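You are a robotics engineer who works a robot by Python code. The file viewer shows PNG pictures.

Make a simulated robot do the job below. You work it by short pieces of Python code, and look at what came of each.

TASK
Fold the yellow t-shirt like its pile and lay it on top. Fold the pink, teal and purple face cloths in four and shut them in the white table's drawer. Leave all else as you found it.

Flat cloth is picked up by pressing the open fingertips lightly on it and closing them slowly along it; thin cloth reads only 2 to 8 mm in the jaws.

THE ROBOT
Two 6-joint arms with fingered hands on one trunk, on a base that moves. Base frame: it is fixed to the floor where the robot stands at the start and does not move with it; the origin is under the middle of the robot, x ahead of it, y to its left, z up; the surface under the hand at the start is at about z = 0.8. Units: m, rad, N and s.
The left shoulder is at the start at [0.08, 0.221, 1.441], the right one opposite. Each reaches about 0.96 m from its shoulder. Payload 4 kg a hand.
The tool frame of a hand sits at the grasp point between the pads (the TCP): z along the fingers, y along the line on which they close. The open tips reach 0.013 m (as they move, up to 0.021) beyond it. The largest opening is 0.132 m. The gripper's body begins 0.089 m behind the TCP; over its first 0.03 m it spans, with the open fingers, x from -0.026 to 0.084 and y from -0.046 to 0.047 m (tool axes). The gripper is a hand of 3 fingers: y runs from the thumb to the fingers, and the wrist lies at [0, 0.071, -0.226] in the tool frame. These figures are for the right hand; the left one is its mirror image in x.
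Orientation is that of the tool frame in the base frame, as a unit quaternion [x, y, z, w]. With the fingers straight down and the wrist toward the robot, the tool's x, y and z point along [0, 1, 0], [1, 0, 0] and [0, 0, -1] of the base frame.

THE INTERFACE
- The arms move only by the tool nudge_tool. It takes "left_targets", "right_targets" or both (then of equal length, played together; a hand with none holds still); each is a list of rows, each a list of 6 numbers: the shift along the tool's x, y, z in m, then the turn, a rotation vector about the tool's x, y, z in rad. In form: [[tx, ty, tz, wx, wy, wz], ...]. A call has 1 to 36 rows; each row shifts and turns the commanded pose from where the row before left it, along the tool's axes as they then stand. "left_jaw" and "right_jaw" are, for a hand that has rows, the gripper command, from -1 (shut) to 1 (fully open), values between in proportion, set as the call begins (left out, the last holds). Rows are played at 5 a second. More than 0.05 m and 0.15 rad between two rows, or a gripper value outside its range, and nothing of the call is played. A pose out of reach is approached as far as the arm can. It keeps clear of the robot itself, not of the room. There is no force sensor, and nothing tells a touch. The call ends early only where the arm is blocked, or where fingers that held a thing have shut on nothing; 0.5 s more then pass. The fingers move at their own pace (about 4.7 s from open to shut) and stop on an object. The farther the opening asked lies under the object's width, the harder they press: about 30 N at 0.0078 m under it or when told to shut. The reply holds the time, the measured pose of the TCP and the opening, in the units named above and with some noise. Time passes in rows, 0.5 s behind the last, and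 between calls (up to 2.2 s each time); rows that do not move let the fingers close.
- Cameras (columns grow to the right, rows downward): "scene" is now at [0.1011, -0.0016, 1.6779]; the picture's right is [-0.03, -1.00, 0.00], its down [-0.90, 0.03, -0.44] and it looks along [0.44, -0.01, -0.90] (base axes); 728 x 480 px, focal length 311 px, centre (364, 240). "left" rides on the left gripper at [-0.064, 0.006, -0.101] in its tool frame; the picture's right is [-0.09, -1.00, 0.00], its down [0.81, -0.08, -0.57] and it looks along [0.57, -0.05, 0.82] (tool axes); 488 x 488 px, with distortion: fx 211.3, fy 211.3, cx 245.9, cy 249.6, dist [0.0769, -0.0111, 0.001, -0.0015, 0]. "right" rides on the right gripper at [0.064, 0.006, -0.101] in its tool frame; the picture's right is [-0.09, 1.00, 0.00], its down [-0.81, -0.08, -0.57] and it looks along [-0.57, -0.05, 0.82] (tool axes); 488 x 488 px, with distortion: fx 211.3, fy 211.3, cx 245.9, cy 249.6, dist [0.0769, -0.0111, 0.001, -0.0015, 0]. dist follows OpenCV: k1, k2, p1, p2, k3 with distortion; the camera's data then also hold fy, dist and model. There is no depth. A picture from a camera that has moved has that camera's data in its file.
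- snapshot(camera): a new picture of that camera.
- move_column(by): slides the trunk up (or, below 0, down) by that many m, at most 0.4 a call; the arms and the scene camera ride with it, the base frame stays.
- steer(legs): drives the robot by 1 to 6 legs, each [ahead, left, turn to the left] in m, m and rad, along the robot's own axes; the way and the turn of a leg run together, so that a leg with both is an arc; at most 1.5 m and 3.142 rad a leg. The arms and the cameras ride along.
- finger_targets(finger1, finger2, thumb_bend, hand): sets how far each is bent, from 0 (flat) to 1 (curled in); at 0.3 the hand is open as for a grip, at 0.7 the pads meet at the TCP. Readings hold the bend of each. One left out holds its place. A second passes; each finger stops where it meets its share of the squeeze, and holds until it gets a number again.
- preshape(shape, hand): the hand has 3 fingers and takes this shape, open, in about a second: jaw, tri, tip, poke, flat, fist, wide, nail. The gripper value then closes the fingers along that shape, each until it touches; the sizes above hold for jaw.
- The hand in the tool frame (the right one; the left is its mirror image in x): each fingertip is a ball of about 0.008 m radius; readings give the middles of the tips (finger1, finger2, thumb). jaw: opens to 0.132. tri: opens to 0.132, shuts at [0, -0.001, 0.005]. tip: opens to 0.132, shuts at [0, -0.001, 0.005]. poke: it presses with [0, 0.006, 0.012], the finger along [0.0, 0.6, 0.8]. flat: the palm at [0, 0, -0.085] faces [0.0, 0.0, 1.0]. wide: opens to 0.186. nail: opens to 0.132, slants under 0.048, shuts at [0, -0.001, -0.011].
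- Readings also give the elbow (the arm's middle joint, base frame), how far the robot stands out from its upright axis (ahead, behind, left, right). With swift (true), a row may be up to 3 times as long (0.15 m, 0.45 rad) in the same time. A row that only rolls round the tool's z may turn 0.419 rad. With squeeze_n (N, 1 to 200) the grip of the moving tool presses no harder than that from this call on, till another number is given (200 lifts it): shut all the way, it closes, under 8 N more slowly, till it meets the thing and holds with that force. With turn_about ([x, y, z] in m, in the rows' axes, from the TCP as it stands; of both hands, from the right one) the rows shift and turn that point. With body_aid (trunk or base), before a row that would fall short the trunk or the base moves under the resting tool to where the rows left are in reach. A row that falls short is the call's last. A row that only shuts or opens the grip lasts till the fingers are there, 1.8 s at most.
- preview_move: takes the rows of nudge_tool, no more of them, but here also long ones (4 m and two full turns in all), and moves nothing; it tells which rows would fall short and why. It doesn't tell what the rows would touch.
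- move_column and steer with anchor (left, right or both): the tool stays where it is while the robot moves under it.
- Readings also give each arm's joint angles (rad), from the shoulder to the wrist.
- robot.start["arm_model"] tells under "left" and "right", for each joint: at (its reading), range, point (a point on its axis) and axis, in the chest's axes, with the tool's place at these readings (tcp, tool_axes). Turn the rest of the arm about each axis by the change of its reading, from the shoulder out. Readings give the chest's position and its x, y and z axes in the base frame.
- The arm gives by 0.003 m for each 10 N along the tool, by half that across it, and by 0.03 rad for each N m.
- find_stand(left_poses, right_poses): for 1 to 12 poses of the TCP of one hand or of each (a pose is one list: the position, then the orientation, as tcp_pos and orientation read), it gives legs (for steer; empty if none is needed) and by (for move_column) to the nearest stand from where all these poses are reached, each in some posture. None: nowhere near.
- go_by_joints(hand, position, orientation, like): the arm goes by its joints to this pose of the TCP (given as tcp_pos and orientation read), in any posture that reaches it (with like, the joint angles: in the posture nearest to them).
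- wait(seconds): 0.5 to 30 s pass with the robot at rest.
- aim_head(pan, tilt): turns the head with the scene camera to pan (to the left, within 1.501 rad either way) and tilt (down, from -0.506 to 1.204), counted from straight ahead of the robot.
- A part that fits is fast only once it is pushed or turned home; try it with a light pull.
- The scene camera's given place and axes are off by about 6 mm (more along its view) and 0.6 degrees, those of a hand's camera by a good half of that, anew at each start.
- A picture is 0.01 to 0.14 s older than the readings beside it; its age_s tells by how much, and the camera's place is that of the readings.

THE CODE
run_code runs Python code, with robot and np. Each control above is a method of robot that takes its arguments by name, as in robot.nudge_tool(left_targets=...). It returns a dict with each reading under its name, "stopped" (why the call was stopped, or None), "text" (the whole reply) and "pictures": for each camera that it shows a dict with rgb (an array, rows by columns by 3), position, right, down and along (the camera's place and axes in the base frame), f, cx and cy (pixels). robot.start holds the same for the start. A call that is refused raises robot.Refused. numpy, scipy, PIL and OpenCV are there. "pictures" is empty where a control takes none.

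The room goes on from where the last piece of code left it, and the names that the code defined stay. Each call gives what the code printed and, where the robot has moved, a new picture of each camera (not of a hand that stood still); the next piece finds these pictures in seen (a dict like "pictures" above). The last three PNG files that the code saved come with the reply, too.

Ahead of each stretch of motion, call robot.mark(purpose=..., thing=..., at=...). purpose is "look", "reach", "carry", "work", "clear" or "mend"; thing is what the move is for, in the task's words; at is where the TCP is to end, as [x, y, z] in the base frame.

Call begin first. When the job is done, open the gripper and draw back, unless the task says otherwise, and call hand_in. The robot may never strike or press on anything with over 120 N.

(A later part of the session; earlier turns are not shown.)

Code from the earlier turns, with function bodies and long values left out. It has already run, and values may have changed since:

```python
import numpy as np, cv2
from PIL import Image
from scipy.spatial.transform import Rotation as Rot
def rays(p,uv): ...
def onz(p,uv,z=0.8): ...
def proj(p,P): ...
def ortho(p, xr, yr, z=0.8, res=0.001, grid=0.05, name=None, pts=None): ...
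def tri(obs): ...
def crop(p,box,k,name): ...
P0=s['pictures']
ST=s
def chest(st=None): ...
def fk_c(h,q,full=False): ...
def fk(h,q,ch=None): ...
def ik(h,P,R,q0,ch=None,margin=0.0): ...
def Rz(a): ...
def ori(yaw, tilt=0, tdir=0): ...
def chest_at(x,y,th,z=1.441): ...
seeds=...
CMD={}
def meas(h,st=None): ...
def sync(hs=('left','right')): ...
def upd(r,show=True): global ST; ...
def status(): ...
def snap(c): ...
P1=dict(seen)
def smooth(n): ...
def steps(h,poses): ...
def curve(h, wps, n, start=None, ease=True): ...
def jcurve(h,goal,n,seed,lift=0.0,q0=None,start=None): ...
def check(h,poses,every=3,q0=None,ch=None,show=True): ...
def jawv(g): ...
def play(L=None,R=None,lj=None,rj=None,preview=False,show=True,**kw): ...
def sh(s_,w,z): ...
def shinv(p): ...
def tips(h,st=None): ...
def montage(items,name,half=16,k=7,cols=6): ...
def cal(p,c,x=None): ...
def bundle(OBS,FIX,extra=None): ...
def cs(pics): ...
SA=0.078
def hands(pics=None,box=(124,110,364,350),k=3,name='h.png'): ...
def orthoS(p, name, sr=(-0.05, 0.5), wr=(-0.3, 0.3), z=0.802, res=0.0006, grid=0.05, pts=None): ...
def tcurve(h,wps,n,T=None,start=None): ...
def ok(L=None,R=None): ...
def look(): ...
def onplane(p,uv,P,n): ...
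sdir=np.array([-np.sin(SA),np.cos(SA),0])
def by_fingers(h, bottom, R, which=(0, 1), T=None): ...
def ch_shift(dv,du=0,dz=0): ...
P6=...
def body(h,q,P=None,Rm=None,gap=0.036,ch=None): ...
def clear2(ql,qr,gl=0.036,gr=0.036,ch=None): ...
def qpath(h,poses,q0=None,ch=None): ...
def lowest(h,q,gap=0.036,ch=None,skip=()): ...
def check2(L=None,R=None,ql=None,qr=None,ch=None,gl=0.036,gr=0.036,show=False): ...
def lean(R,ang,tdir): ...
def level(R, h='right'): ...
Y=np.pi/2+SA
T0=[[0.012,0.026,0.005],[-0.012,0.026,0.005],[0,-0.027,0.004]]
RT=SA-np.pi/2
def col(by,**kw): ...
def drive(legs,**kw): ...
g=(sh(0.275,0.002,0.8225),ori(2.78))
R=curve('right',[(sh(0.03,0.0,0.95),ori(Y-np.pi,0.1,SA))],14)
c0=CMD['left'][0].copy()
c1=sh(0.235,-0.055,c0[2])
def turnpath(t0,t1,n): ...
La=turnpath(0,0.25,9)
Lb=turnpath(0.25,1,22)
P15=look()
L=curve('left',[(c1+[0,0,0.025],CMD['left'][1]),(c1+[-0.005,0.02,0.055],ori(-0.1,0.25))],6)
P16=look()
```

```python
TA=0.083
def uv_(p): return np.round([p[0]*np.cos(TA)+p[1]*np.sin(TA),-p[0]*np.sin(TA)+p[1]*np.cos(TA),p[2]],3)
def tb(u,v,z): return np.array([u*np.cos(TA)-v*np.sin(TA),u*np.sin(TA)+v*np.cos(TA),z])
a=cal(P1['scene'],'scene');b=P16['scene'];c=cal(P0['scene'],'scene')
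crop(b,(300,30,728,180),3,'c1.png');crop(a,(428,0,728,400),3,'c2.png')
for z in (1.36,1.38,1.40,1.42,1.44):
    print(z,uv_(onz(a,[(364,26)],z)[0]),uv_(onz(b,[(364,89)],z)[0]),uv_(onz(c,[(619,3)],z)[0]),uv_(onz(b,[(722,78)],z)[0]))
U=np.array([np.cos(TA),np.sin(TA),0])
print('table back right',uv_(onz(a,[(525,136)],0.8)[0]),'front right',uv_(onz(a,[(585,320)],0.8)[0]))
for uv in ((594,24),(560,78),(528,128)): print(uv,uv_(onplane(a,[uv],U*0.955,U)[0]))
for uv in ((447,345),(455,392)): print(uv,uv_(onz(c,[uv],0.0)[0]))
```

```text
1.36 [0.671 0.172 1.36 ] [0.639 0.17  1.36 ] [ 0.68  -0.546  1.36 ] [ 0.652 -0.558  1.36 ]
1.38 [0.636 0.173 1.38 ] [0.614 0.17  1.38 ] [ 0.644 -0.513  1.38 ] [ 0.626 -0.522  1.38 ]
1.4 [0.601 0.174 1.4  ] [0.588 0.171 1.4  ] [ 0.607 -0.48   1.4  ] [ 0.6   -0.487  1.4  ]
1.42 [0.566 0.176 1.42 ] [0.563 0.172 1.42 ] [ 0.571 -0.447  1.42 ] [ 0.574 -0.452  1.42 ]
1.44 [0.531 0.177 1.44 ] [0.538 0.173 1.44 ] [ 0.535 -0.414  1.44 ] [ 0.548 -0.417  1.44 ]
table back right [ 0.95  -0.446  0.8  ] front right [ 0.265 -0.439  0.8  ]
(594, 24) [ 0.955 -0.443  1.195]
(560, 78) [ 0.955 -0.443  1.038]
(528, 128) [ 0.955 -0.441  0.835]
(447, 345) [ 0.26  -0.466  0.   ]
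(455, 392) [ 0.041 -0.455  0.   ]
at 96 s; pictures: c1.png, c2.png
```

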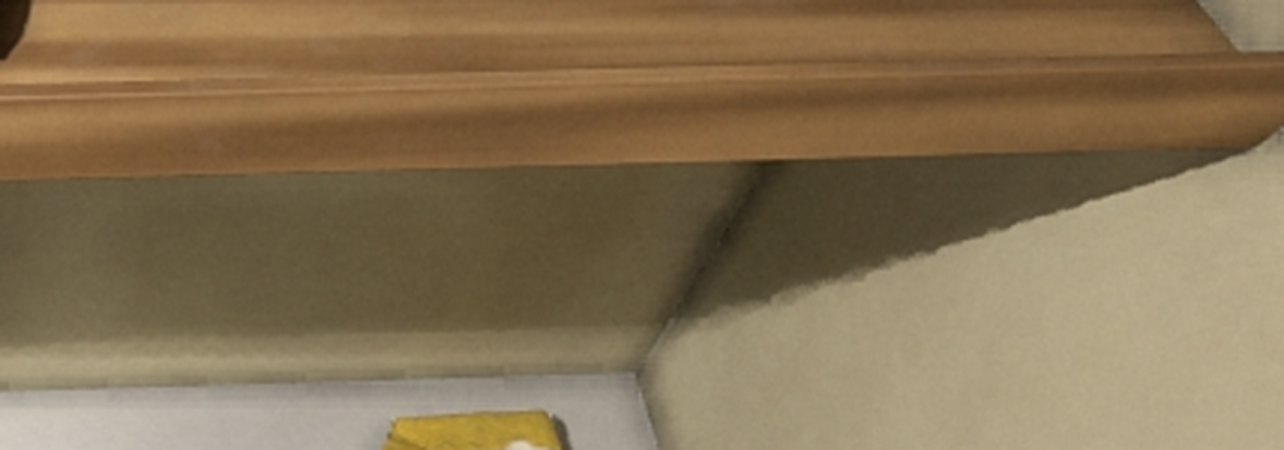

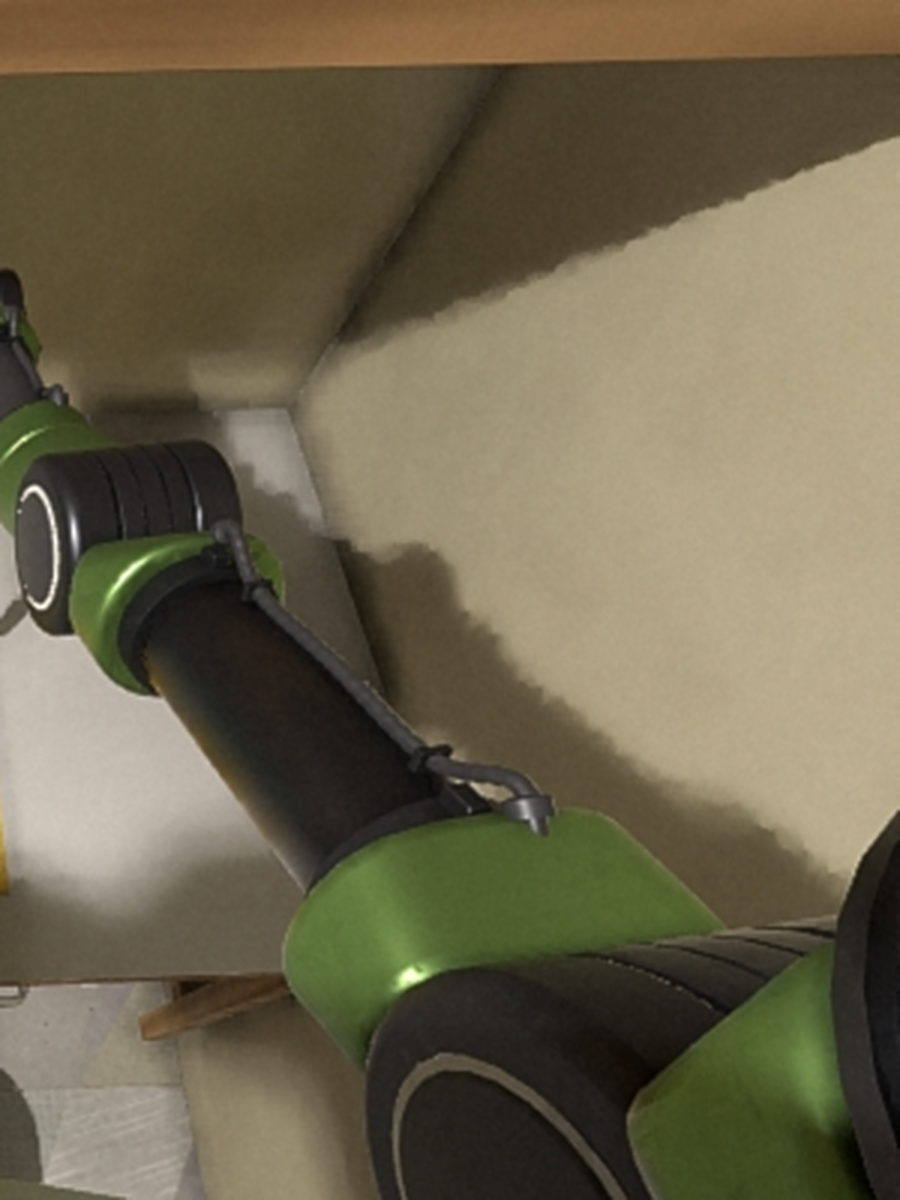

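```python
PA=0.168
def solve_tilt(R,diff,outer):
    # tip about the tool's x until the inner tips stand diff above the outer ones
    t=np.array(T0)
    def f(a):
        z=(t@(R@Rot.from_rotvec([a,0,0]).as_matrix()).T)[:,2];fi,th=min(z[0],z[1]),z[2]
        return abs((th-fi if outer=='fingers' else fi-th)-diff)
    return R@Rot.from_rotvec([min(np.linspace(-0.6,0.6,601),key=f),0,0]).as_matrix()
Rl=solve_tilt(ori(PA+np.pi/2,0.25,PA),0.009,'fingers');Rr=solve_tilt(ori(PA-np.pi/2,0.05,PA),0.009,'thumb')
gl=(np.r_[sh(0.275,-0.112,0)[:2],by_fingers('left',[0,0,0.8012],Rl,(0,1,2),T0)[0][2]],Rl)
gr=(np.r_[sh(0.285,0.006,0)[:2],by_fingers('right',[0,0,0.8012],Rr,(0,1,2),T0)[0][2]],Rr)
for g in (gl,gr): print(g[0],[(shinv(g[0]+g[1]@np.array(t)).tolist(),round(float((g[0]+g[1]@np.array(t))[2])-0.008,4)) for t in T0])
chA=ch_shift(0,0,-0.10)
ql,e1=ik('left',*gl,seeds[3],chA);qr,e2=ik('right',*gr,seeds[1],chA);print(ql,e1,qr,e2,clear2(ql,qr,ch=chA))
# hanging, and at the pile
for z,ln in ((0.95,0.4),(1.06,0.5),(1.06,0.7)):
    a,e1=ik('left',np.r_[gl[0][:2],z]-0.1*sdir,ori(PA+np.pi/2,ln+0.15,PA),ql,chA);b,e2=ik('right',np.r_[gr[0][:2],z]-0.1*sdir,ori(PA-np.pi/2,ln,PA),qr,chA);print(z,ln,a,round(e1,4),b,round(e2,4),clear2(a,b,0,0,ch=chA))
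for cz in (1.44,1.38,1.33):
    chB=(tb(0.022,-0.09,cz),Rz(TA))
    for v,z,ln in ((-0.12,1.04,0.7),(-0.2,0.98,0.65),(-0.275,0.865,0.55),(-0.275,0.865,0.7)):
        a,e1=ik('left',tb(0.715,v,z),ori(TA+np.pi/2,ln+0.1,TA),ql,chB);b,e2=ik('right',tb(0.835,v,z),ori(TA-np.pi/2,ln,TA),qr,chB);print(cz,v,z,ln,np.round(a,2),round(e1,3),np.round(b,2),round(e2,3),clear2(a,b,0,0,ch=chB))
```

```text
[0.3819 0.2941 0.8195] [([0.299, -0.124], 0.8012), ([0.301, -0.101], 0.8071), ([0.248, -0.109], 0.8102)]
[0.4987 0.3133 0.8185] [([0.26, 0.02], 0.8114), ([0.258, -0.004], 0.8102), ([0.311, 0.004], 0.8012)]
[-0.2351 -0.3072  0.      1.8637  0.7481 -1.1601  1.6203] 2.1924161472784516e-12 [-0.5762  0.3645  0.      1.1652  0.4323 -1.2699  1.9718] 5.071512467139569e-09 (0.02, 'cam', 'flange')
0.95 0.4 [-0.7689 -0.2748  0.      2.1659  0.1393 -1.0431  2.2076] 0.0 [-0.3367  0.017   0.      1.9292  0.5898 -1.414   1.7419] 0.0 (0.01, 'cam', 'flange')
1.06 0.5 [-0.8224 -0.2018  0.      2.409   0.031  -1.2935  2.2437] 0.0 [-0.3507  0.0804  0.      2.1745  0.5531 -1.5929  1.856 ] 0.0 (0.006, 'cam', 'flange')
1.06 0.7 [-0.9308 -0.3015  0.      2.3906 -0.1742 -1.0627  2.2625] 0.0 [-0.3808 -0.0469  0.      2.2349  0.503  -1.3735  1.717 ] 0.0 (0.001, 'cam', 'flange')
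1.44 -0.12 1.04 0.7 [-0.38  0.34  0.    1.63  0.47 -1.07  1.61] 0.0 [-0.2   0.67  0.    1.13  0.64 -1.09  1.42] 0.0 (-0.003, 'cam', 'flange')
1.44 -0.2 0.98 0.65 [-0.51  0.42  0.    1.34  0.41 -0.87  1.68] 0.0 [-0.07  0.65  0.    1.    0.75 -1.1   1.24] 0.0 (-0.002, 'cam', 'flange')
1.44 -0.275 0.865 0.55 [-0.61  0.69  0.    0.59  0.61 -0.48  1.51] 0.0 [ 0.05  0.91  0.    0.21  0.99 -0.9   0.75] 0.008 (-0.005, 'cam', 'flange')
1.44 -0.275 0.865 0.7 [-0.63  0.62  0.    0.65  0.63 -0.34  1.41] 0.0 [ 0.06  0.78  0.    0.4   1.07 -0.87  0.65] 0.0 (-0.003, 'cam', 'flange')
1.38 -0.12 1.04 0.7 [-0.38  0.39  0.    1.73  0.44 -1.21  1.69] 0.0 [-0.2   0.71  0.    1.24  0.6  -1.21  1.51] 0.0 (-0.003, 'cam', 'flange')
1.38 -0.2 0.98 0.65 [-0.51  0.45  0.    1.47  0.37 -1.02  1.76] 0.0 [-0.07  0.67  0.    1.15  0.7  -1.23  1.36] 0.0 (-0.002, 'cam', 'flange')
1.38 -0.275 0.865 0.55 [-0.61  0.61  0.    0.92  0.43 -0.69  1.73] 0.0 [ 0.06  0.76  0.    0.69  0.83 -1.12  1.06] 0.0 (0.0, 'cam', 'flange')
1.38 -0.275 0.865 0.7 [-0.63  0.54  0.    0.97  0.38 -0.55  1.68] 0.0 [ 0.06  0.64  0.    0.84  0.89 -1.04  0.96] 0.0 (-0.003, 'cam', 'flange')
1.33 -0.12 1.04 0.7 [-0.38  0.46  0.    1.79  0.42 -1.32  1.74] 0.0 [-0.2   0.76  0.    1.3   0.58 -1.3   1.58] 0.0 (-0.003, 'cam', 'flange')
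1.33 -0.2 0.98 0.65 [-0.51  0.49  0.    1.56  0.35 -1.14  1.81] 0.0 [-0.07  0.7   0.    1.25  0.68 -1.32  1.44] 0.0 (-0.002, 'cam', 'flange')
1.33 -0.275 0.865 0.55 [-0.61  0.6   0.    1.09  0.36 -0.83  1.81] 0.0 [ 0.06  0.72  0.    0.9   0.78 -1.24  1.2 ] 0.0 (0.0, 'cam', 'flange')
1.33 -0.275 0.865 0.7 [-0.63  0.53  0.    1.14  0.31 -0.7   1.77] 0.0 [ 0.06  0.62  0.    1.02  0.82 -1.15  1.09] 0.0 (-0.003, 'cam', 'flange')
at 96 s; pictures: none, as the robot has not moved
```

```python
hl=(gl[0]+[0,0,0.145],gl[1]);hr=(gr[0]+[0,0,0.145],gr[1])
Lc=jcurve('left',hl,18,ql);Rc=jcurve('right',hr,14,qr)
L=Lc;R=[CMD['right']]*7+Rc
check2(L,R,gl=0.06,show=True)
if ok(L,R):
    robot.mark(purpose='reach',thing='yellow t-shirt',at=gr[0].tolist())
    r=play(L,R,lj=0.036,show=False)
    col(-0.10)
    P17=look()
    T2=[g[0]+g[1]@np.array(t) for g in (gl,gr) for t in T0]
    orthoS(P17['right'],'o2.png',sr=(0.1,0.36),wr=(-0.18,0.08),z=0.815,res=0.0003,grid=0.02,pts=T2)
    orthoS(P17['left'],'o3.png',sr=(0.1,0.36),wr=(-0.18,0.08),z=0.815,res=0.0003,grid=0.02,pts=T2)
```

```text
left err 0.0mm@14 dq 0.10 margin 0.07(j5) low (0.855, 'tip') umax 0.527 vmin 0.159 top 0.00 end [-0.23, -0.31, 0.0, 2.0, 0.72, -1.26, 1.71]
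right err 0.0mm@0 dq 0.06 margin 0.38(j5) low (0.934, 'tip') umax 0.620 vmin -0.113 top 1.26 end [-0.58, 0.35, 0.0, 1.31, 0.42, -1.39, 2.03]
clearance (0.02, 'cam', 'flange') @ 20
0 [-0.43  0.12  0.    1.39  0.1  -1.94  0.29] [ 0.06  0.07  0.    1.62  0.7  -1.62  1.54] (0.111, 'cam', 'finger')
3 [-0.4   0.05  0.    1.48  0.2  -1.83  0.51] [ 0.06  0.07  0.    1.62  0.7  -1.62  1.54] (0.11, 'cam', 'finger')
6 [-0.36 -0.04  0.    1.61  0.32 -1.69  0.8 ] [ 0.06  0.07  0.    1.62  0.7  -1.62  1.54] (0.118, 'cam', 'finger')
9 [-0.32 -0.12  0.    1.73  0.45 -1.56  1.09] [-0.03  0.11  0.    1.58  0.66 -1.59  1.61] (0.117, 'cam', 'finger')
12 [-0.28 -0.21  0.    1.86  0.57 -1.42  1.38] [-0.2   0.19  0.    1.49  0.59 -1.53  1.74] (0.088, 'cam', 'palm')
15 [-0.24 -0.29  0.    1.97  0.69 -1.29  1.65] [-0.37  0.26  0.    1.41  0.51 -1.47  1.87] (0.062, 'cam', 'palm')
18 [-0.23 -0.31  0.    2.    0.72 -1.26  1.71] [-0.54  0.34  0.    1.33  0.44 -1.41  2.  ] (0.025, 'cam', 'flange')
every row is in reach
left fingertips at the last pose, as now bent (base frame): [[0.386, 0.354, 0.956], [0.363, 0.35, 0.95], [0.391, 0.233, 0.966]]
right fingertips at the last pose, as now bent (base frame): [[0.514, 0.289, 0.965], [0.49, 0.285, 0.964], [0.494, 0.338, 0.955]]
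left p [0.3819 0.294  0.8645] dp(mm) [-0.4 -0.2 -0.7] drot [-0.008 -0.004  0.003] gap 0.0353 q [-0.24, -0.33, 0.0, 2.01, 0.72, -1.24, 1.71]
right p [0.4977 0.3125 0.865 ] dp(mm) [-0.8 -0.8  0.3] drot [ 0.003 -0.001 -0.002] gap 0.0371 q [-0.58, 0.34, 0.0, 1.35, 0.42, -1.4, 2.04]
t 103.5 base [-0.0087, 0.1925, 0.075] chest z 1.4408
at 104 s; pictures: scene, right, left, o2.png, o3.png
```

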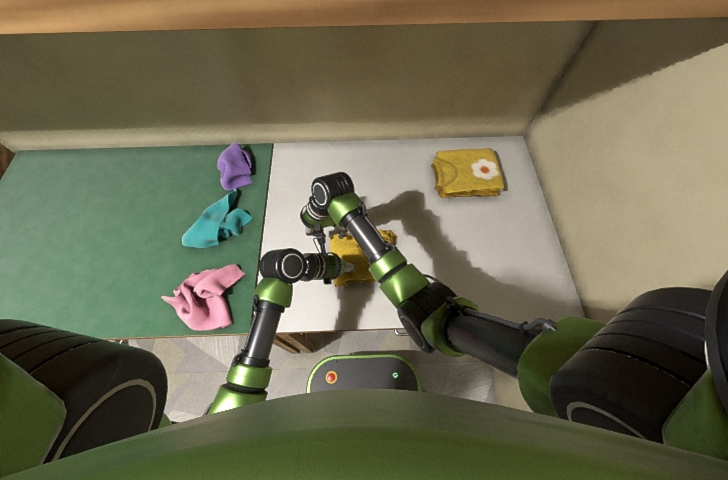

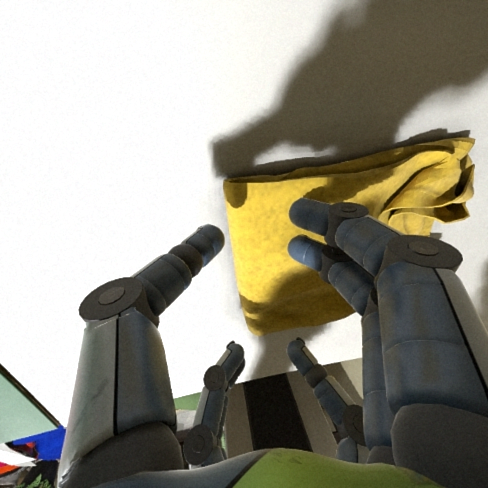

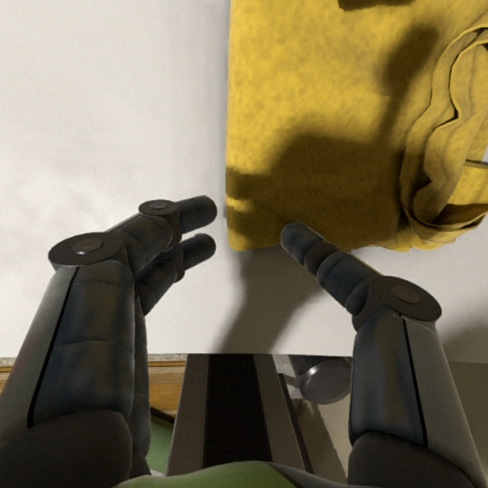

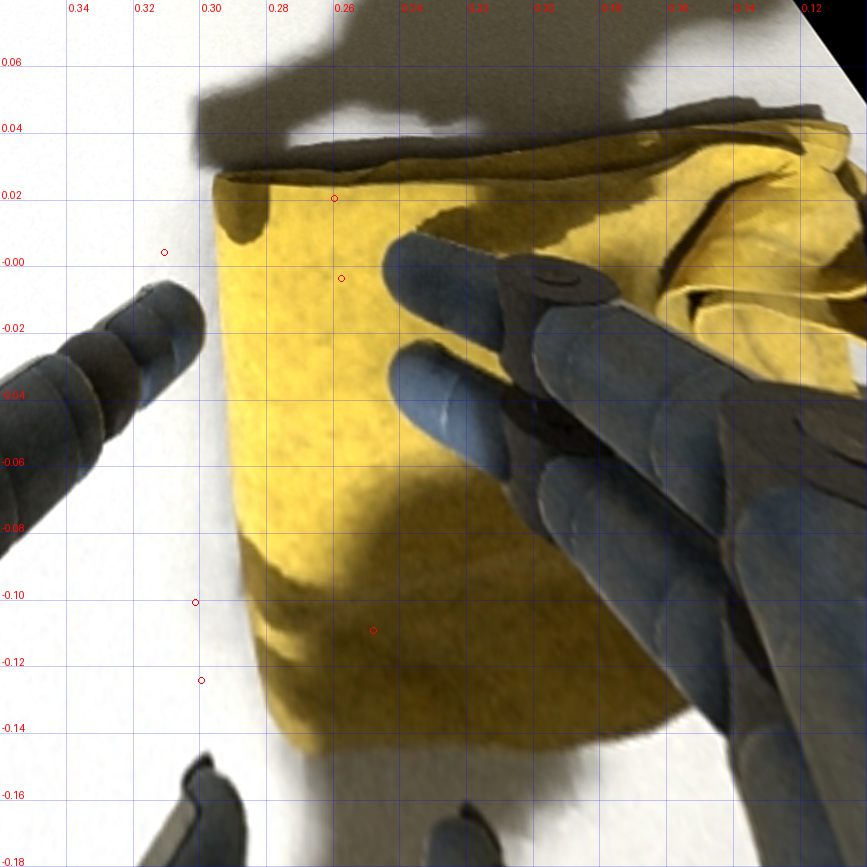

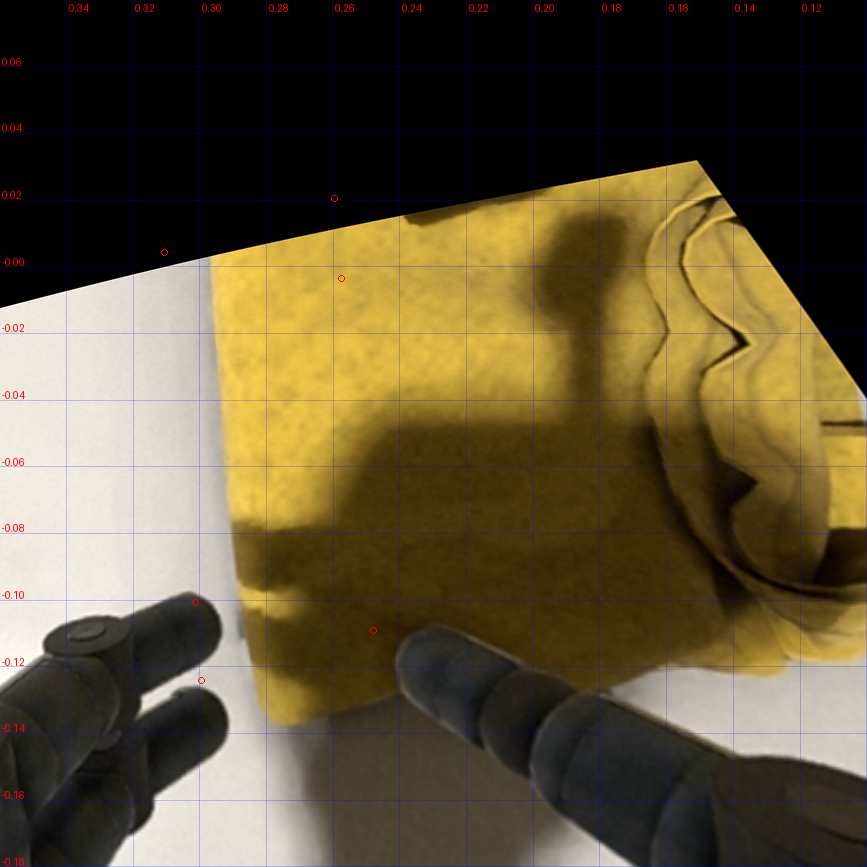

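```python
wdir=np.array([np.cos(SA),np.sin(SA),0])
gl=(gl[0]+0.001*sdir,gl[1]);gr=(gr[0]-0.002*wdir+0.001*sdir,gr[1])
L=curve('left',[(gl[0]+[0,0,0.014],gl[1]),gl],7);R=curve('right',[(gr[0]+[0,0,0.014],gr[1]),gr],7)
robot.mark(purpose='reach',thing='yellow t-shirt',at=gr[0].tolist())
r=play(L,R)
dz=[meas(h)[0][2]-CMD[h][0][2] for h in ('left','right')]
hands(name='h0.png')
if all(d<0.005 for d in dz):
    L=curve('left',[(gl[0]+[0,0,0.002],gl[1])],7);R=curve('right',[(gr[0]+[0,0,0.002],gr[1])],7)
    r=play(L,R,lj=0,rj=0)
    print(ST['left_fingertips'],ST['right_fingertips'])
    P18=look();hands(P18)
```

```text
left p [0.3813 0.2943 0.8203] dp(mm) [-0.5 -0.8  0.8] drot [-0.008 -0.006  0.003] gap 0.0356 q [-0.24, -0.32, 0.0, 1.88, 0.75, -1.15, 1.62]
right p [0.4957 0.3134 0.8195] dp(mm) [-1.  -0.7  1. ] drot [ 0.001 -0.004 -0.001] gap 0.0371 q [-0.58, 0.34, 0.0, 1.2, 0.43, -1.28, 1.98]
t 105.5 base [-0.0087, 0.1926, 0.075] chest z 1.4411
left p [0.3818 0.2939 0.8207] dp(mm) [-0.  -1.2 -0.8] drot [-0.008 -0.006  0.003] gap 0.0054 q [-0.24, -0.32, 0.0, 1.88, 0.75, -1.15, 1.62]
right p [0.4958 0.3133 0.8208] dp(mm) [-0.9 -0.8  0.3] drot [-0.001 -0.002 -0.002] gap 0.0018 q [-0.58, 0.34, 0.0, 1.21, 0.43, -1.28, 1.99]
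t 109.2 base [-0.0087, 0.1925, 0.075] chest z 1.441
[[-0.0122, 0.0021, 0.0045], [0.012, 0.0016, 0.0043], [-0.0007, -0.0176, 0.0033]] [[0.0121, 0.0121, 0.0064], [-0.0119, 0.0132, 0.0047], [0.0003, -0.0053, 0.0028]]
at 109 s; pictures: scene, right, left, h0.png, h.png
```

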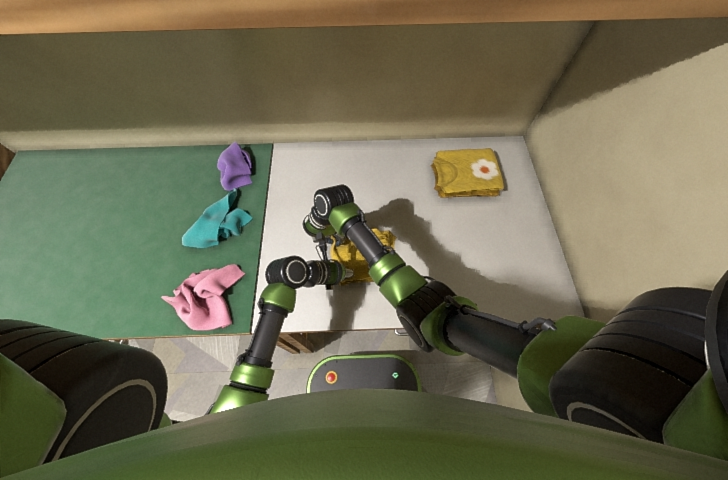

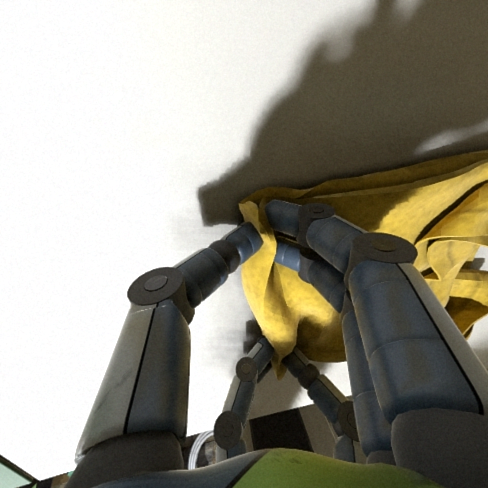

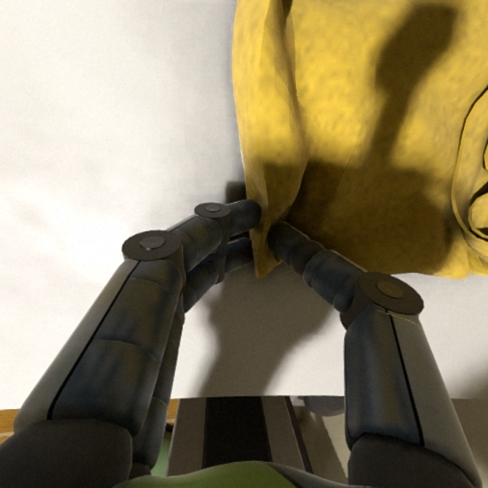

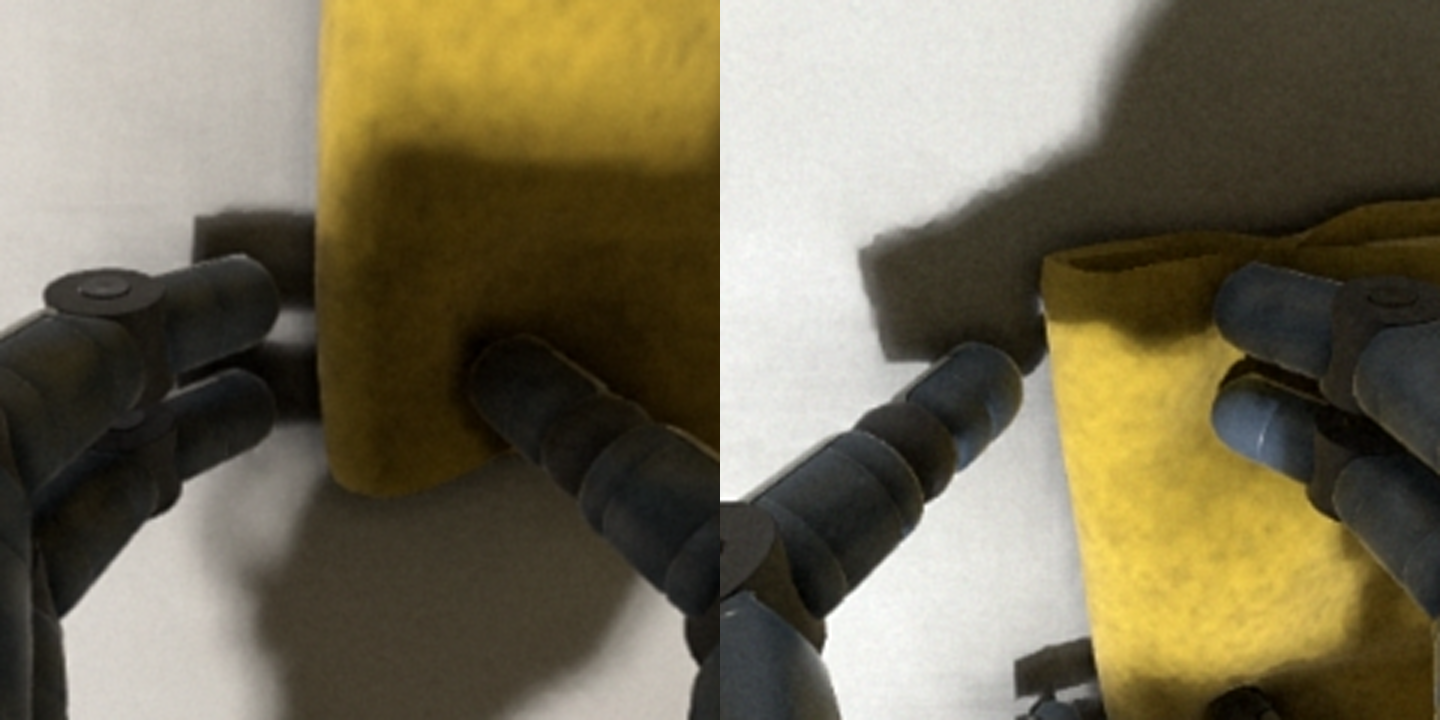

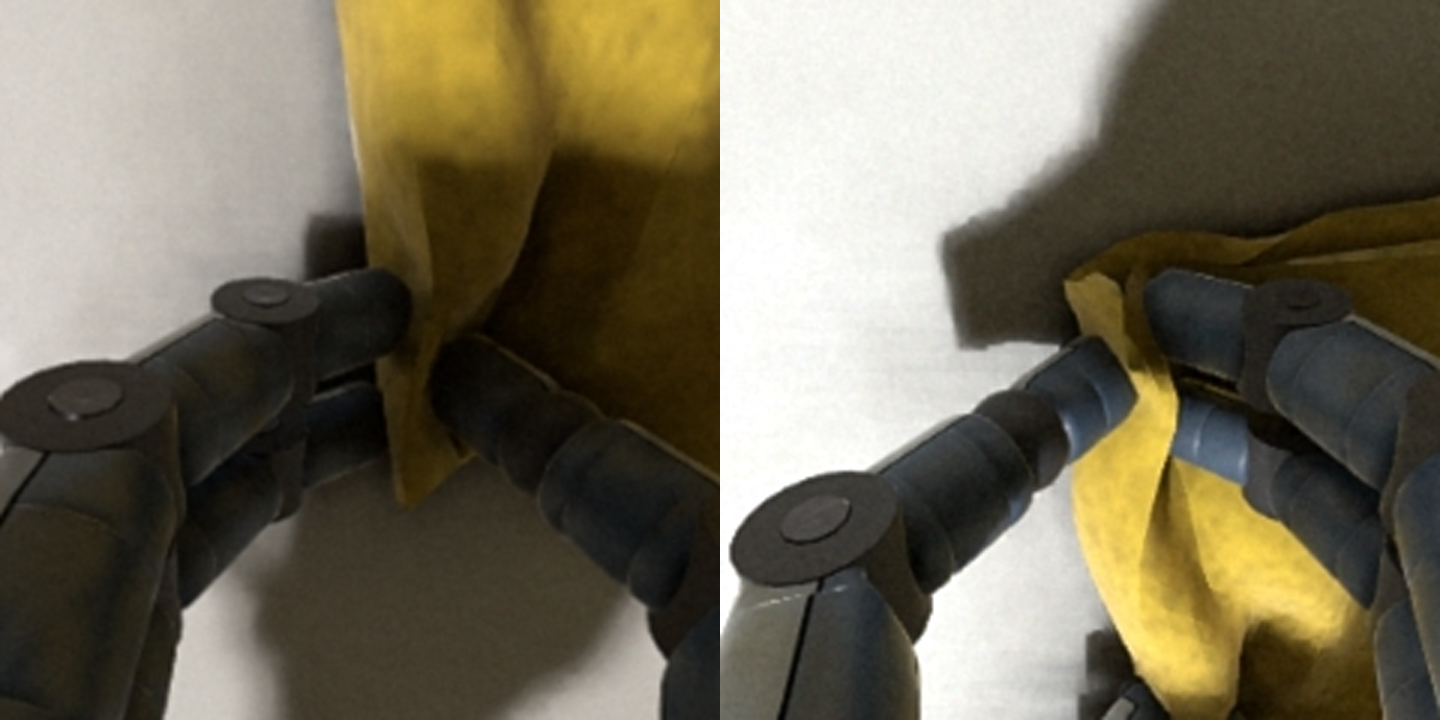

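```python
pl,Rl=CMD['left'];pr,Rr=CMD['right'];mid0=(pl+pr)/2;sep=np.linalg.norm((pr-pl)[:2]);a0=np.arctan2(*(pr-pl)[1::-1])
print(mid0,sep,a0,uv_(mid0))
def pair(mid,ang,lr,ll,sr,sl,sp=None):
    d=np.array([np.cos(ang),np.sin(ang),0])*(sp or sep)/2
    return (mid-d,lean(ori(ang+np.pi/2,ll,ang),sl,ang-np.pi/2)),(mid+d,lean(ori(ang-np.pi/2,lr,ang),sr,ang-np.pi/2))
m=uv_(mid0)
W=[pair(tb(m[0]+0.003,m[1]-0.012,0.875),a0,0.06,0.3,0.14,0.2),pair(tb(m[0]+0.01,m[1]-0.055,0.96),a0,0.1,0.38,0.05,0.2),pair(tb(m[0]+0.03,m[1]-0.125,1.04),0.155,0.18,0.48,0,0.2),pair(tb(m[0]+0.12,m[1]-0.14,1.085),0.135,0.25,0.55,-0.02,0.2),pair(tb(0.70,0.13,1.085),0.115,0.28,0.58,-0.02,0.2)]
L=tcurve('left',[w[0] for w in W],26);R=tcurve('right',[w[1] for w in W],26)
check2(L,R,gl=0,gr=0)
if ok(L,R):
    robot.mark(purpose='carry',thing='yellow t-shirt',at=W[-1][1][0].tolist())
    r=play(L,R)
    P19=look();crop(P19['scene'],(300,80,500,260),5,'c1.png')
```

```text
[0.4392 0.3046 0.821 ] 0.11643023662262304 0.16399429119424025 [0.463 0.267 0.821]
left err 0.0mm@9 dq 0.08 margin 0.28(j3) low (0.806, 'tip') umax 0.662 vmin 0.079 top 1.31 end [-0.4, 0.33, 0.0, 1.81, 0.57, -1.26, 1.93]
right err 0.0mm@23 dq 0.11 margin 0.17(j5) low (0.807, 'tip') umax 0.811 vmin -0.100 top 1.36 end [-0.14, 0.78, 0.0, 1.19, 0.68, -1.6, 1.73]
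clearance (0.019, 'cam', 'flange') @ 0
every row is in reach
left fingertips at the last pose, as now bent (base frame): [[0.64, 0.185, 1.087], [0.62, 0.18, 1.075], [0.631, 0.163, 1.087]]
right fingertips at the last pose, as now bent (base frame): [[0.758, 0.183, 1.082], [0.735, 0.179, 1.076], [0.743, 0.198, 1.082]]
left p [0.6276 0.1812 1.0854] dp(mm) [-1.4  0.3  0.4] drot [-0.006 -0.001  0.006] gap 0.0054 q [-0.4, 0.32, 0.0, 1.85, 0.56, -1.26, 1.94]
right p [0.7434 0.1916 1.085 ] dp(mm) [-1.2 -2.7  0. ] drot [ 0.002 -0.005  0.001] gap 0.0014 q [-0.14, 0.75, 0.0, 1.25, 0.69, -1.62, 1.74]
t 115.0 base [-0.0087, 0.1925, 0.075] chest z 1.441
at 115 s; pictures: scene, right, left, c1.png
```

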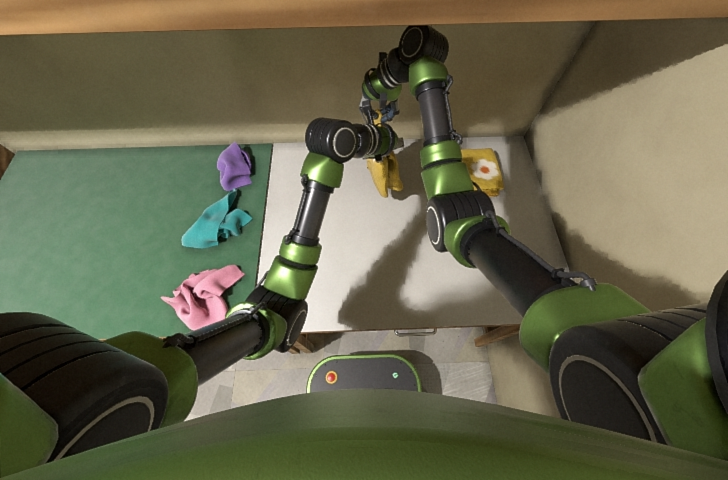

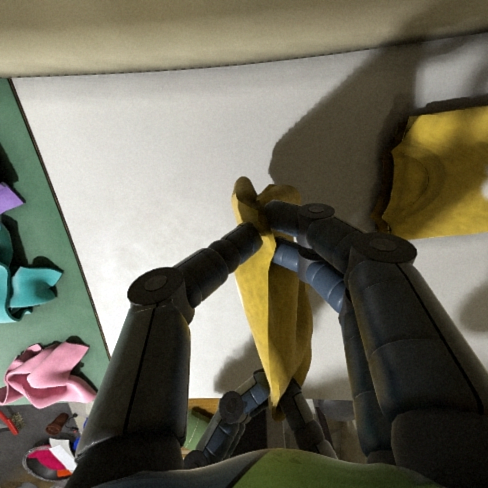

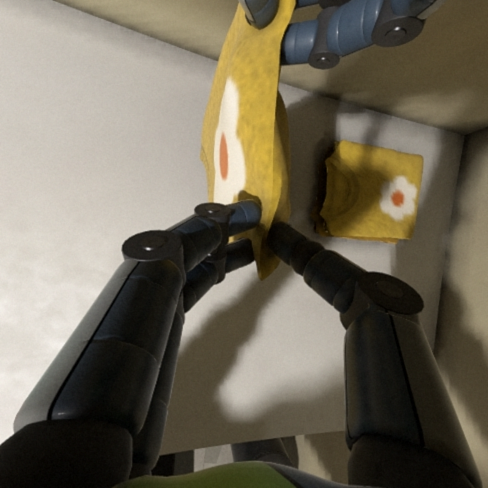

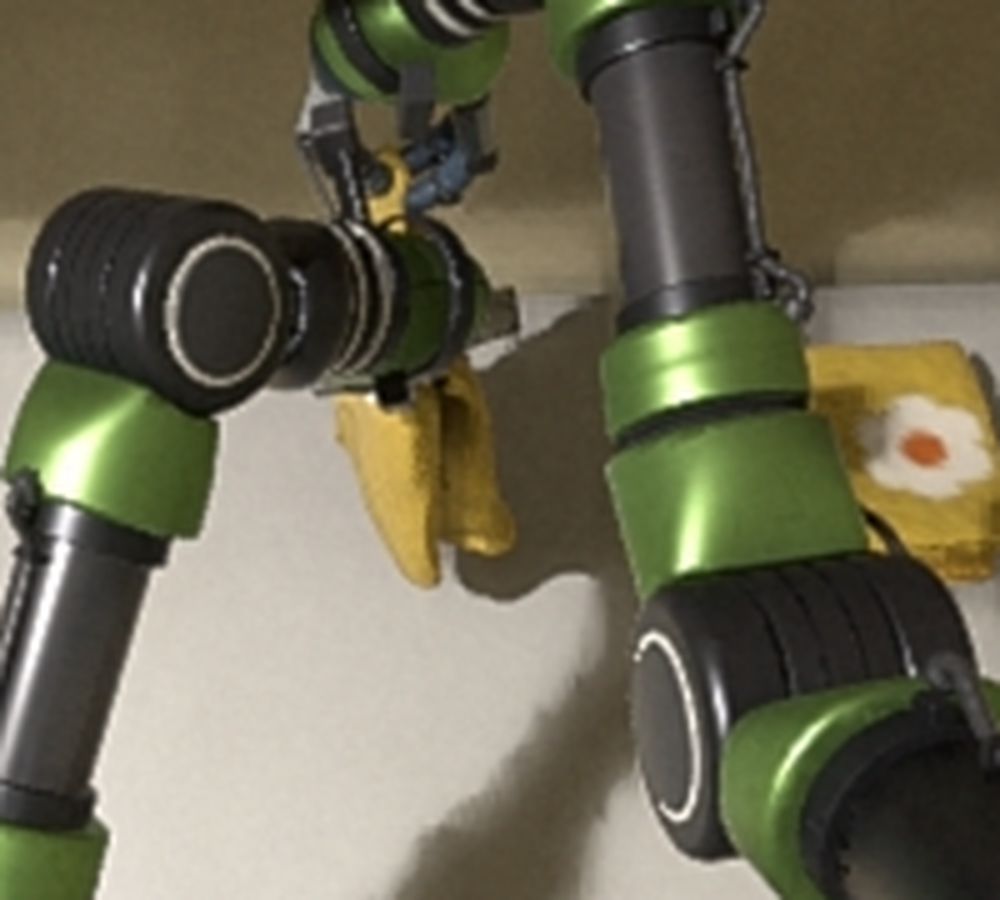

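```python
def cropg(p,box,k,name,g=0.7):
    x0,y0,x1,y1=box
    a=cv2.resize(np.ascontiguousarray(p['rgb'][y0:y1,x0:x1]),None,fx=k,fy=k,interpolation=cv2.INTER_CUBIC)
    Image.fromarray((255*(a/255.)**g).astype(np.uint8)).save(name)
def snapn(c,n=4):
    ps=[snap(c) for _ in range(n)];p=cal(ps[-1],c);p['rgb']=np.mean([q['rgb'] for q in ps],0).round().astype(np.uint8);return p
cropg(snapn('scene'),(355,145,425,210),12,'c1.png')
cropg(P19['right'],(200,160,340,430),4,'c2.png')
cropg(P19['left'],(180,0,440,300),4,'c3.png')
for uv in ((385,197),(398,191)):
    print(uv,uv_(onplane(P19['scene'],[uv],U*0.62,U)[0]))
print(ST['clock'])
```

```text
(385, 197) [0.62  0.107 0.906]
(398, 191) [0.62  0.071 0.936]
115.0
at 116 s; pictures: c1.png, c2.png, c3.png
```

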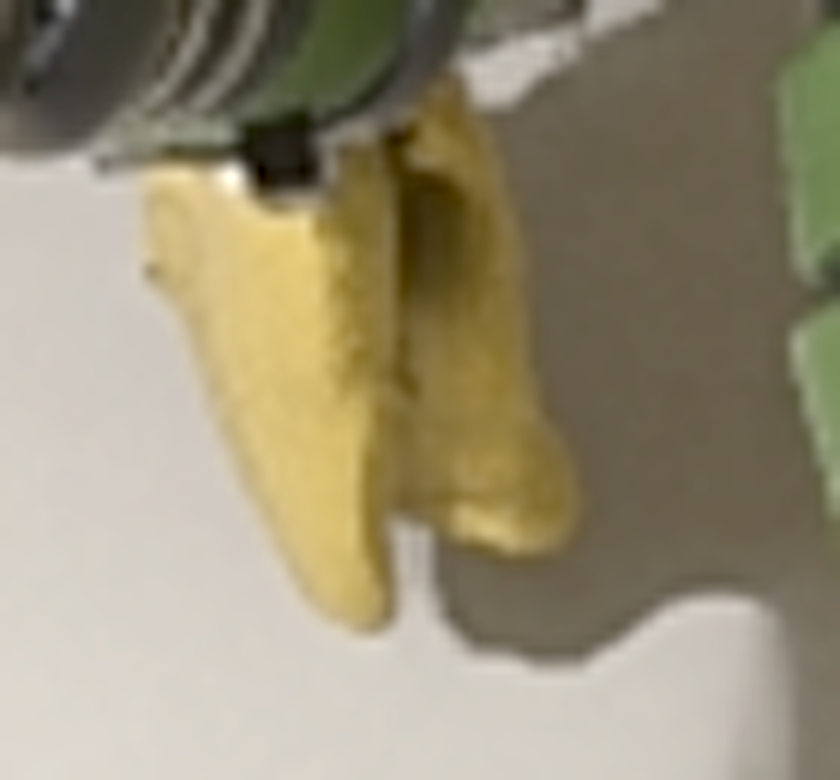

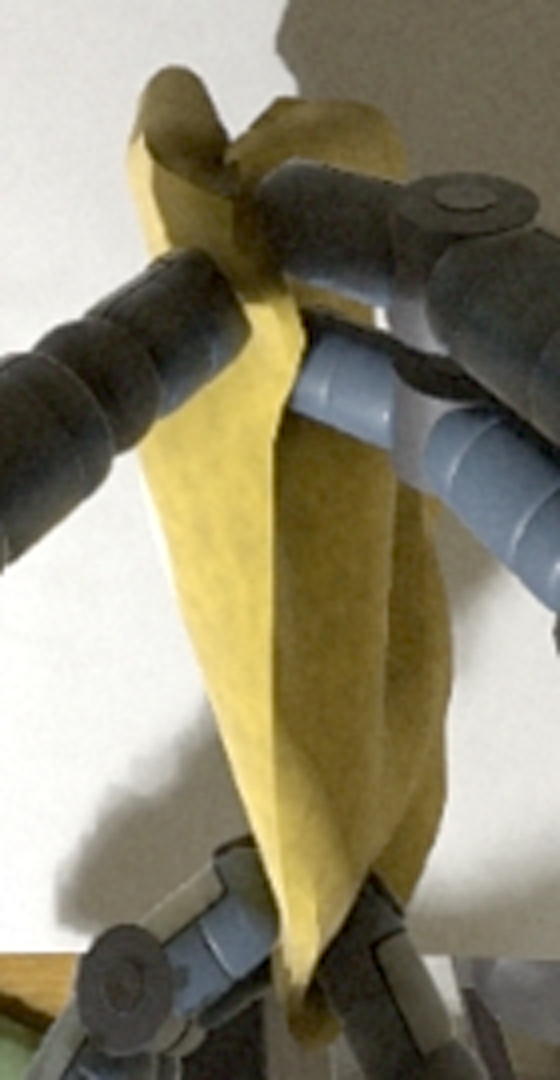

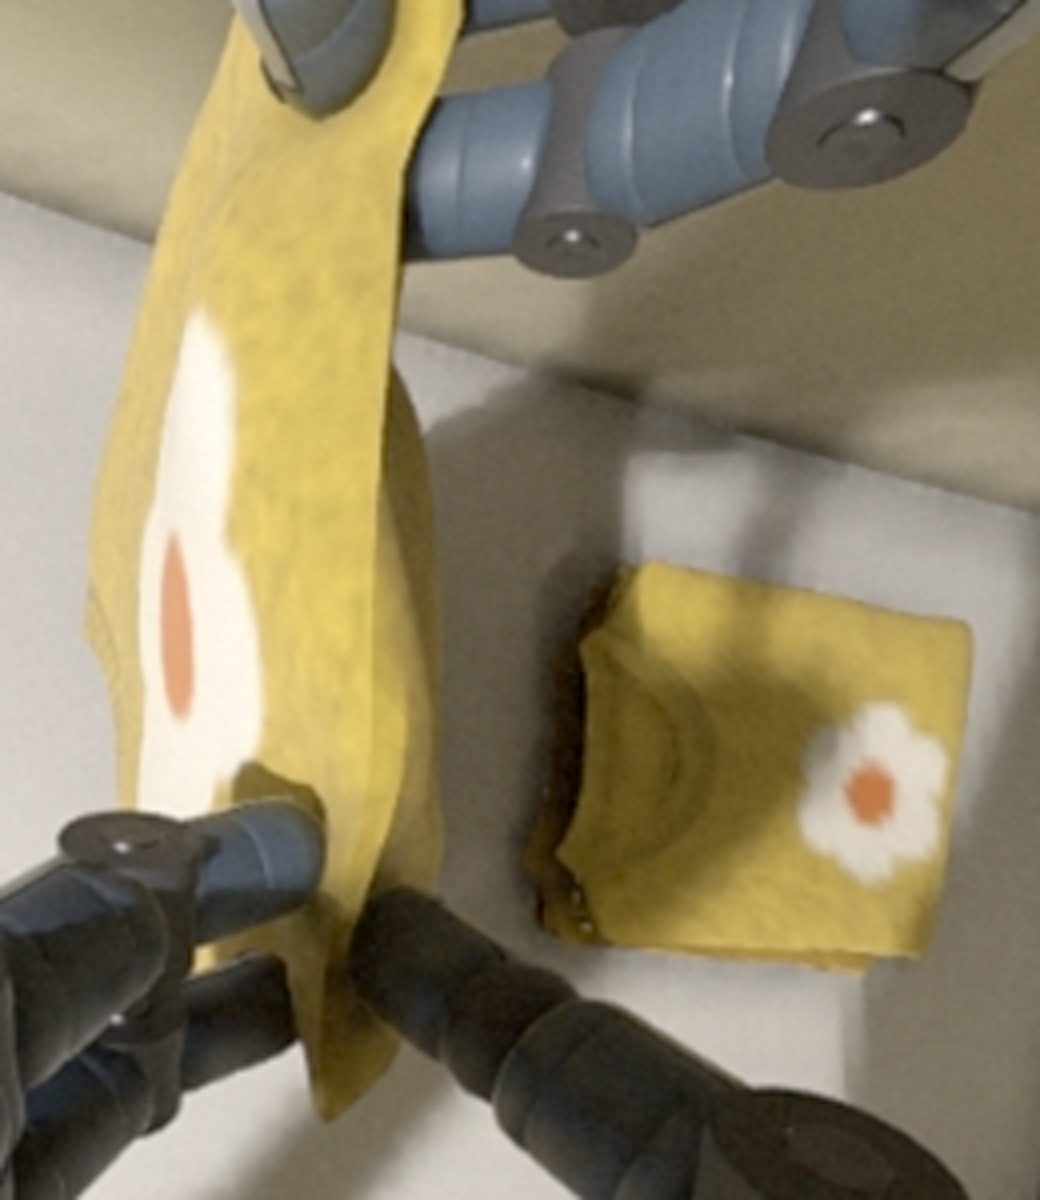

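```python
robot.mark(purpose='carry',thing='yellow t-shirt',at=tb(0.81,-0.01,1.085).tolist())
drive([[0.05,-0.14,0.0]])
r=drive([[0.0,-0.12,0.0]],anchor='both')
print(r['text'][:200]);print(uv_(CMD['left'][0]),uv_(CMD['right'][0]),uv_(ST['chest position']),ST['stands out'])
P20=look()
```

```text
left p [0.6893 0.0457 1.0852] dp(mm) [-1.4  0.3  0.4] drot [-0.006 -0.001  0.006] gap 0.0054 q [-0.4, 0.32, 0.0, 1.85, 0.56, -1.26, 1.94]
right p [0.8051 0.0565 1.0851] dp(mm) [-1.2 -2.7  0. ] drot [ 0.002 -0.005  0.001] gap 0.0014 q [-0.14, 0.75, 0.0, 1.25, 0.69, -1.62, 1.74]
t 118.0 base [0.0524, 0.0523, 0.082] chest z 1.441
left p [0.6899 0.0466 1.0848] dp(mm) [-1.4  0.3  0.4] drot [-0.006 -0.001  0.006] gap 0.0054 q [-0.14, 0.24, 0.0, 1.96, 0.75, -1.42, 1.79]
right p [0.8056 0.0577 1.0846] dp(mm) [-1.2 -2.7  0. ] drot [ 0.002 -0.005  0.001] gap 0.0014 q [-0.33, 0.84, 0.0, 1.09, 0.61, -1.45, 1.83]
t 121.3 base [0.0644, -0.07, 0.081] chest z 1.441
clock: 121.3
left_tcp_pos: [0.6899, 0.0466, 1.0848]
left_orientation: [-0.088, 0.95, -0.082, 0.289]
left_finger_gap: 0.0054
left_shape: jaw
left_bend: [0.72, 0.73, 0.64]
left_fingertips: [[-0.0116, 0.
[ 0.693 -0.011  1.084] [ 0.809 -0.007  1.085] [ 0.063 -0.069  1.441] [0.8, 0.29, 0.3, 0.31]
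at 122 s; pictures: scene, right, left
```

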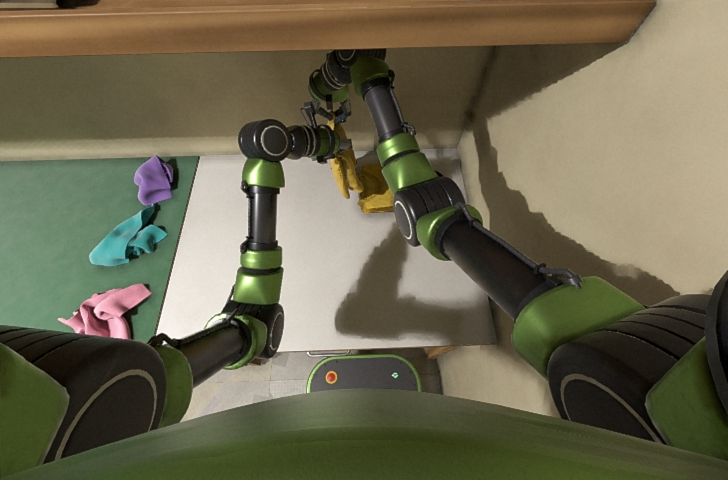

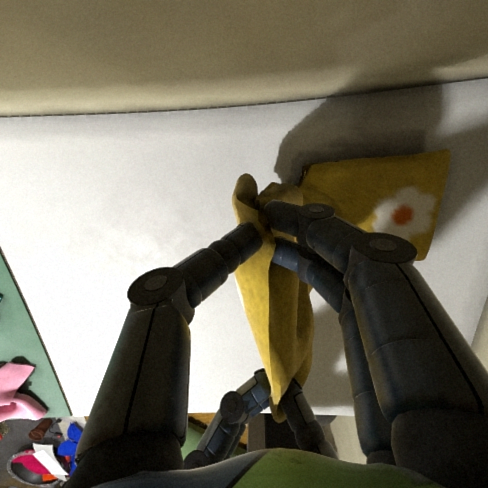

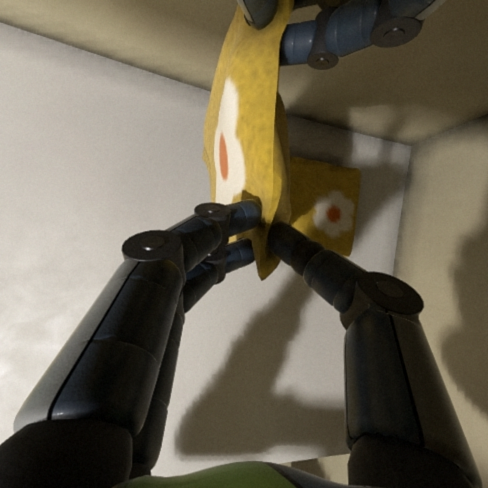

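```python
cropg(snapn('scene'),(315,135,405,225),10,'c1.png')
print(tri([(P20['right'],(402.5,215)),(P20['left'],(334,215)),(P19['left'],(397.5,198.5)),(P6['scene'],(484.5,169.5))]))
print(tri([(P20['right'],(450.5,150.5)),(P20['left'],(360.5,168.5)),(P19['left'],(423,155.5))]))
print(tri([(P20['left'],(352.5,254)),(P19['left'],(411,239)),(P6['scene'],(503,189.5))]))
print(tri([(P19['right'],(392,150)),(P19['left'],(325.5,160))]))
print(tri([(P19['right'],(381,223)),(P19['left'],(319,213.5))]))
PF=np.array([0.795,-0.224]);PAa=0.112
def pile(sp,w,z): return np.r_[PF+sp*np.array([-np.sin(PAa),np.cos(PAa)])+w*np.array([np.cos(PAa),np.sin(PAa)]),z]
def pinv(p):
    d=np.array(p)[:2]-PF;return np.round([d@[-np.sin(PAa),np.cos(PAa)],d@[np.cos(PAa),np.sin(PAa)]],3)
print(pinv(CMD['left'][0]),pinv(CMD['right'][0]))
W=[pair(pile(0.262,-0.008,1.05),PAa,0.29,0.59,-0.02,0.2),pair(pile(0.235,0,1.03),PAa,0.3,0.6,-0.02,0.18),pair(pile(0.185,0,1.017),PAa,0.32,0.62,-0.03,0.15),pair(pile(0.14,0,0.992),PAa,0.35,0.65,-0.04,0.12),pair(pile(0.09,0,0.948),PAa,0.4,0.7,-0.05,0.1),pair(pile(0.048,0,0.90),PAa,0.45,0.75,-0.06,0.08)]
L=tcurve('left',[w[0] for w in W],26);R=tcurve('right',[w[1] for w in W],26)
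a,b=check2(L,R,gl=0,gr=0)
e=pair(pile(0.022,0,0.866),PAa,0.48,0.78,-0.06,0.08);check2([e[0]],[e[1]],a,b,gl=0.03,gr=0.03)
ok(L,R)
```

```text
(array([ 0.7842, -0.1797,  0.8357]), [array([ 1. , -0.2]), array([ 0.3, -0.6]), array([0.2, 0.6]), array([-0.6,  0.3])])
(array([ 0.876 , -0.2058,  0.8466]), [array([-1. , -0.7]), array([-0.3,  0.4]), array([1. , 0.1])])
(array([ 0.7143, -0.2405,  0.8287]), [array([-1.7,  1.2]), array([-0.5, -0.7]), array([ 1. , -0.8])])
(array([ 0.8157, -0.0019,  0.8356]), [array([-0.3, -0. ]), array([0.2, 0. ])])
(array([ 0.7119, -0.0018,  0.8537]), [array([-1.1, -0.2]), array([0.9, 0.2])])
[ 0.28  -0.073] [0.281 0.044]
left err 0.0mm@25 dq 0.07 margin 0.59(j5) low (0.88, 'tip') umax 0.734 vmin -0.292 top 1.31 end [-0.64, 0.41, 0.0, 1.11, 0.42, -0.54, 1.74]
right err 0.0mm@22 dq 0.06 margin 0.58(j5) low (0.882, 'tip') umax 0.876 vmin -0.383 top 1.36 end [0.06, 0.67, 0.0, 0.8, 0.85, -1.23, 1.13]
clearance (0.032, 'cam', 'flange') @ 20
left err 0.0mm@0 dq 0.25 margin 0.83(j3) low (0.844, 'tip') umax 0.734 vmin -0.326 top 1.08 end [-0.69, 0.5, 0.0, 0.86, 0.5, -0.35, 1.64]
right err 0.0mm@0 dq 0.19 margin 0.58(j3) low (0.847, 'tip') umax 0.860 vmin -0.409 top 1.19 end [0.1, 0.71, 0.0, 0.62, 0.92, -1.15, 0.95]
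clearance (0.03, 'cam', 'flange') @ 0
every row is in reach
left fingertips at the last pose, as now bent (base frame): [[0.744, -0.181, 0.906], [0.725, -0.185, 0.891], [0.736, -0.202, 0.901]]
right fingertips at the last pose, as now bent (base frame): [[0.862, -0.183, 0.899], [0.84, -0.186, 0.889], [0.848, -0.168, 0.898]]
at 125 s; pictures: scene, c1.png
```

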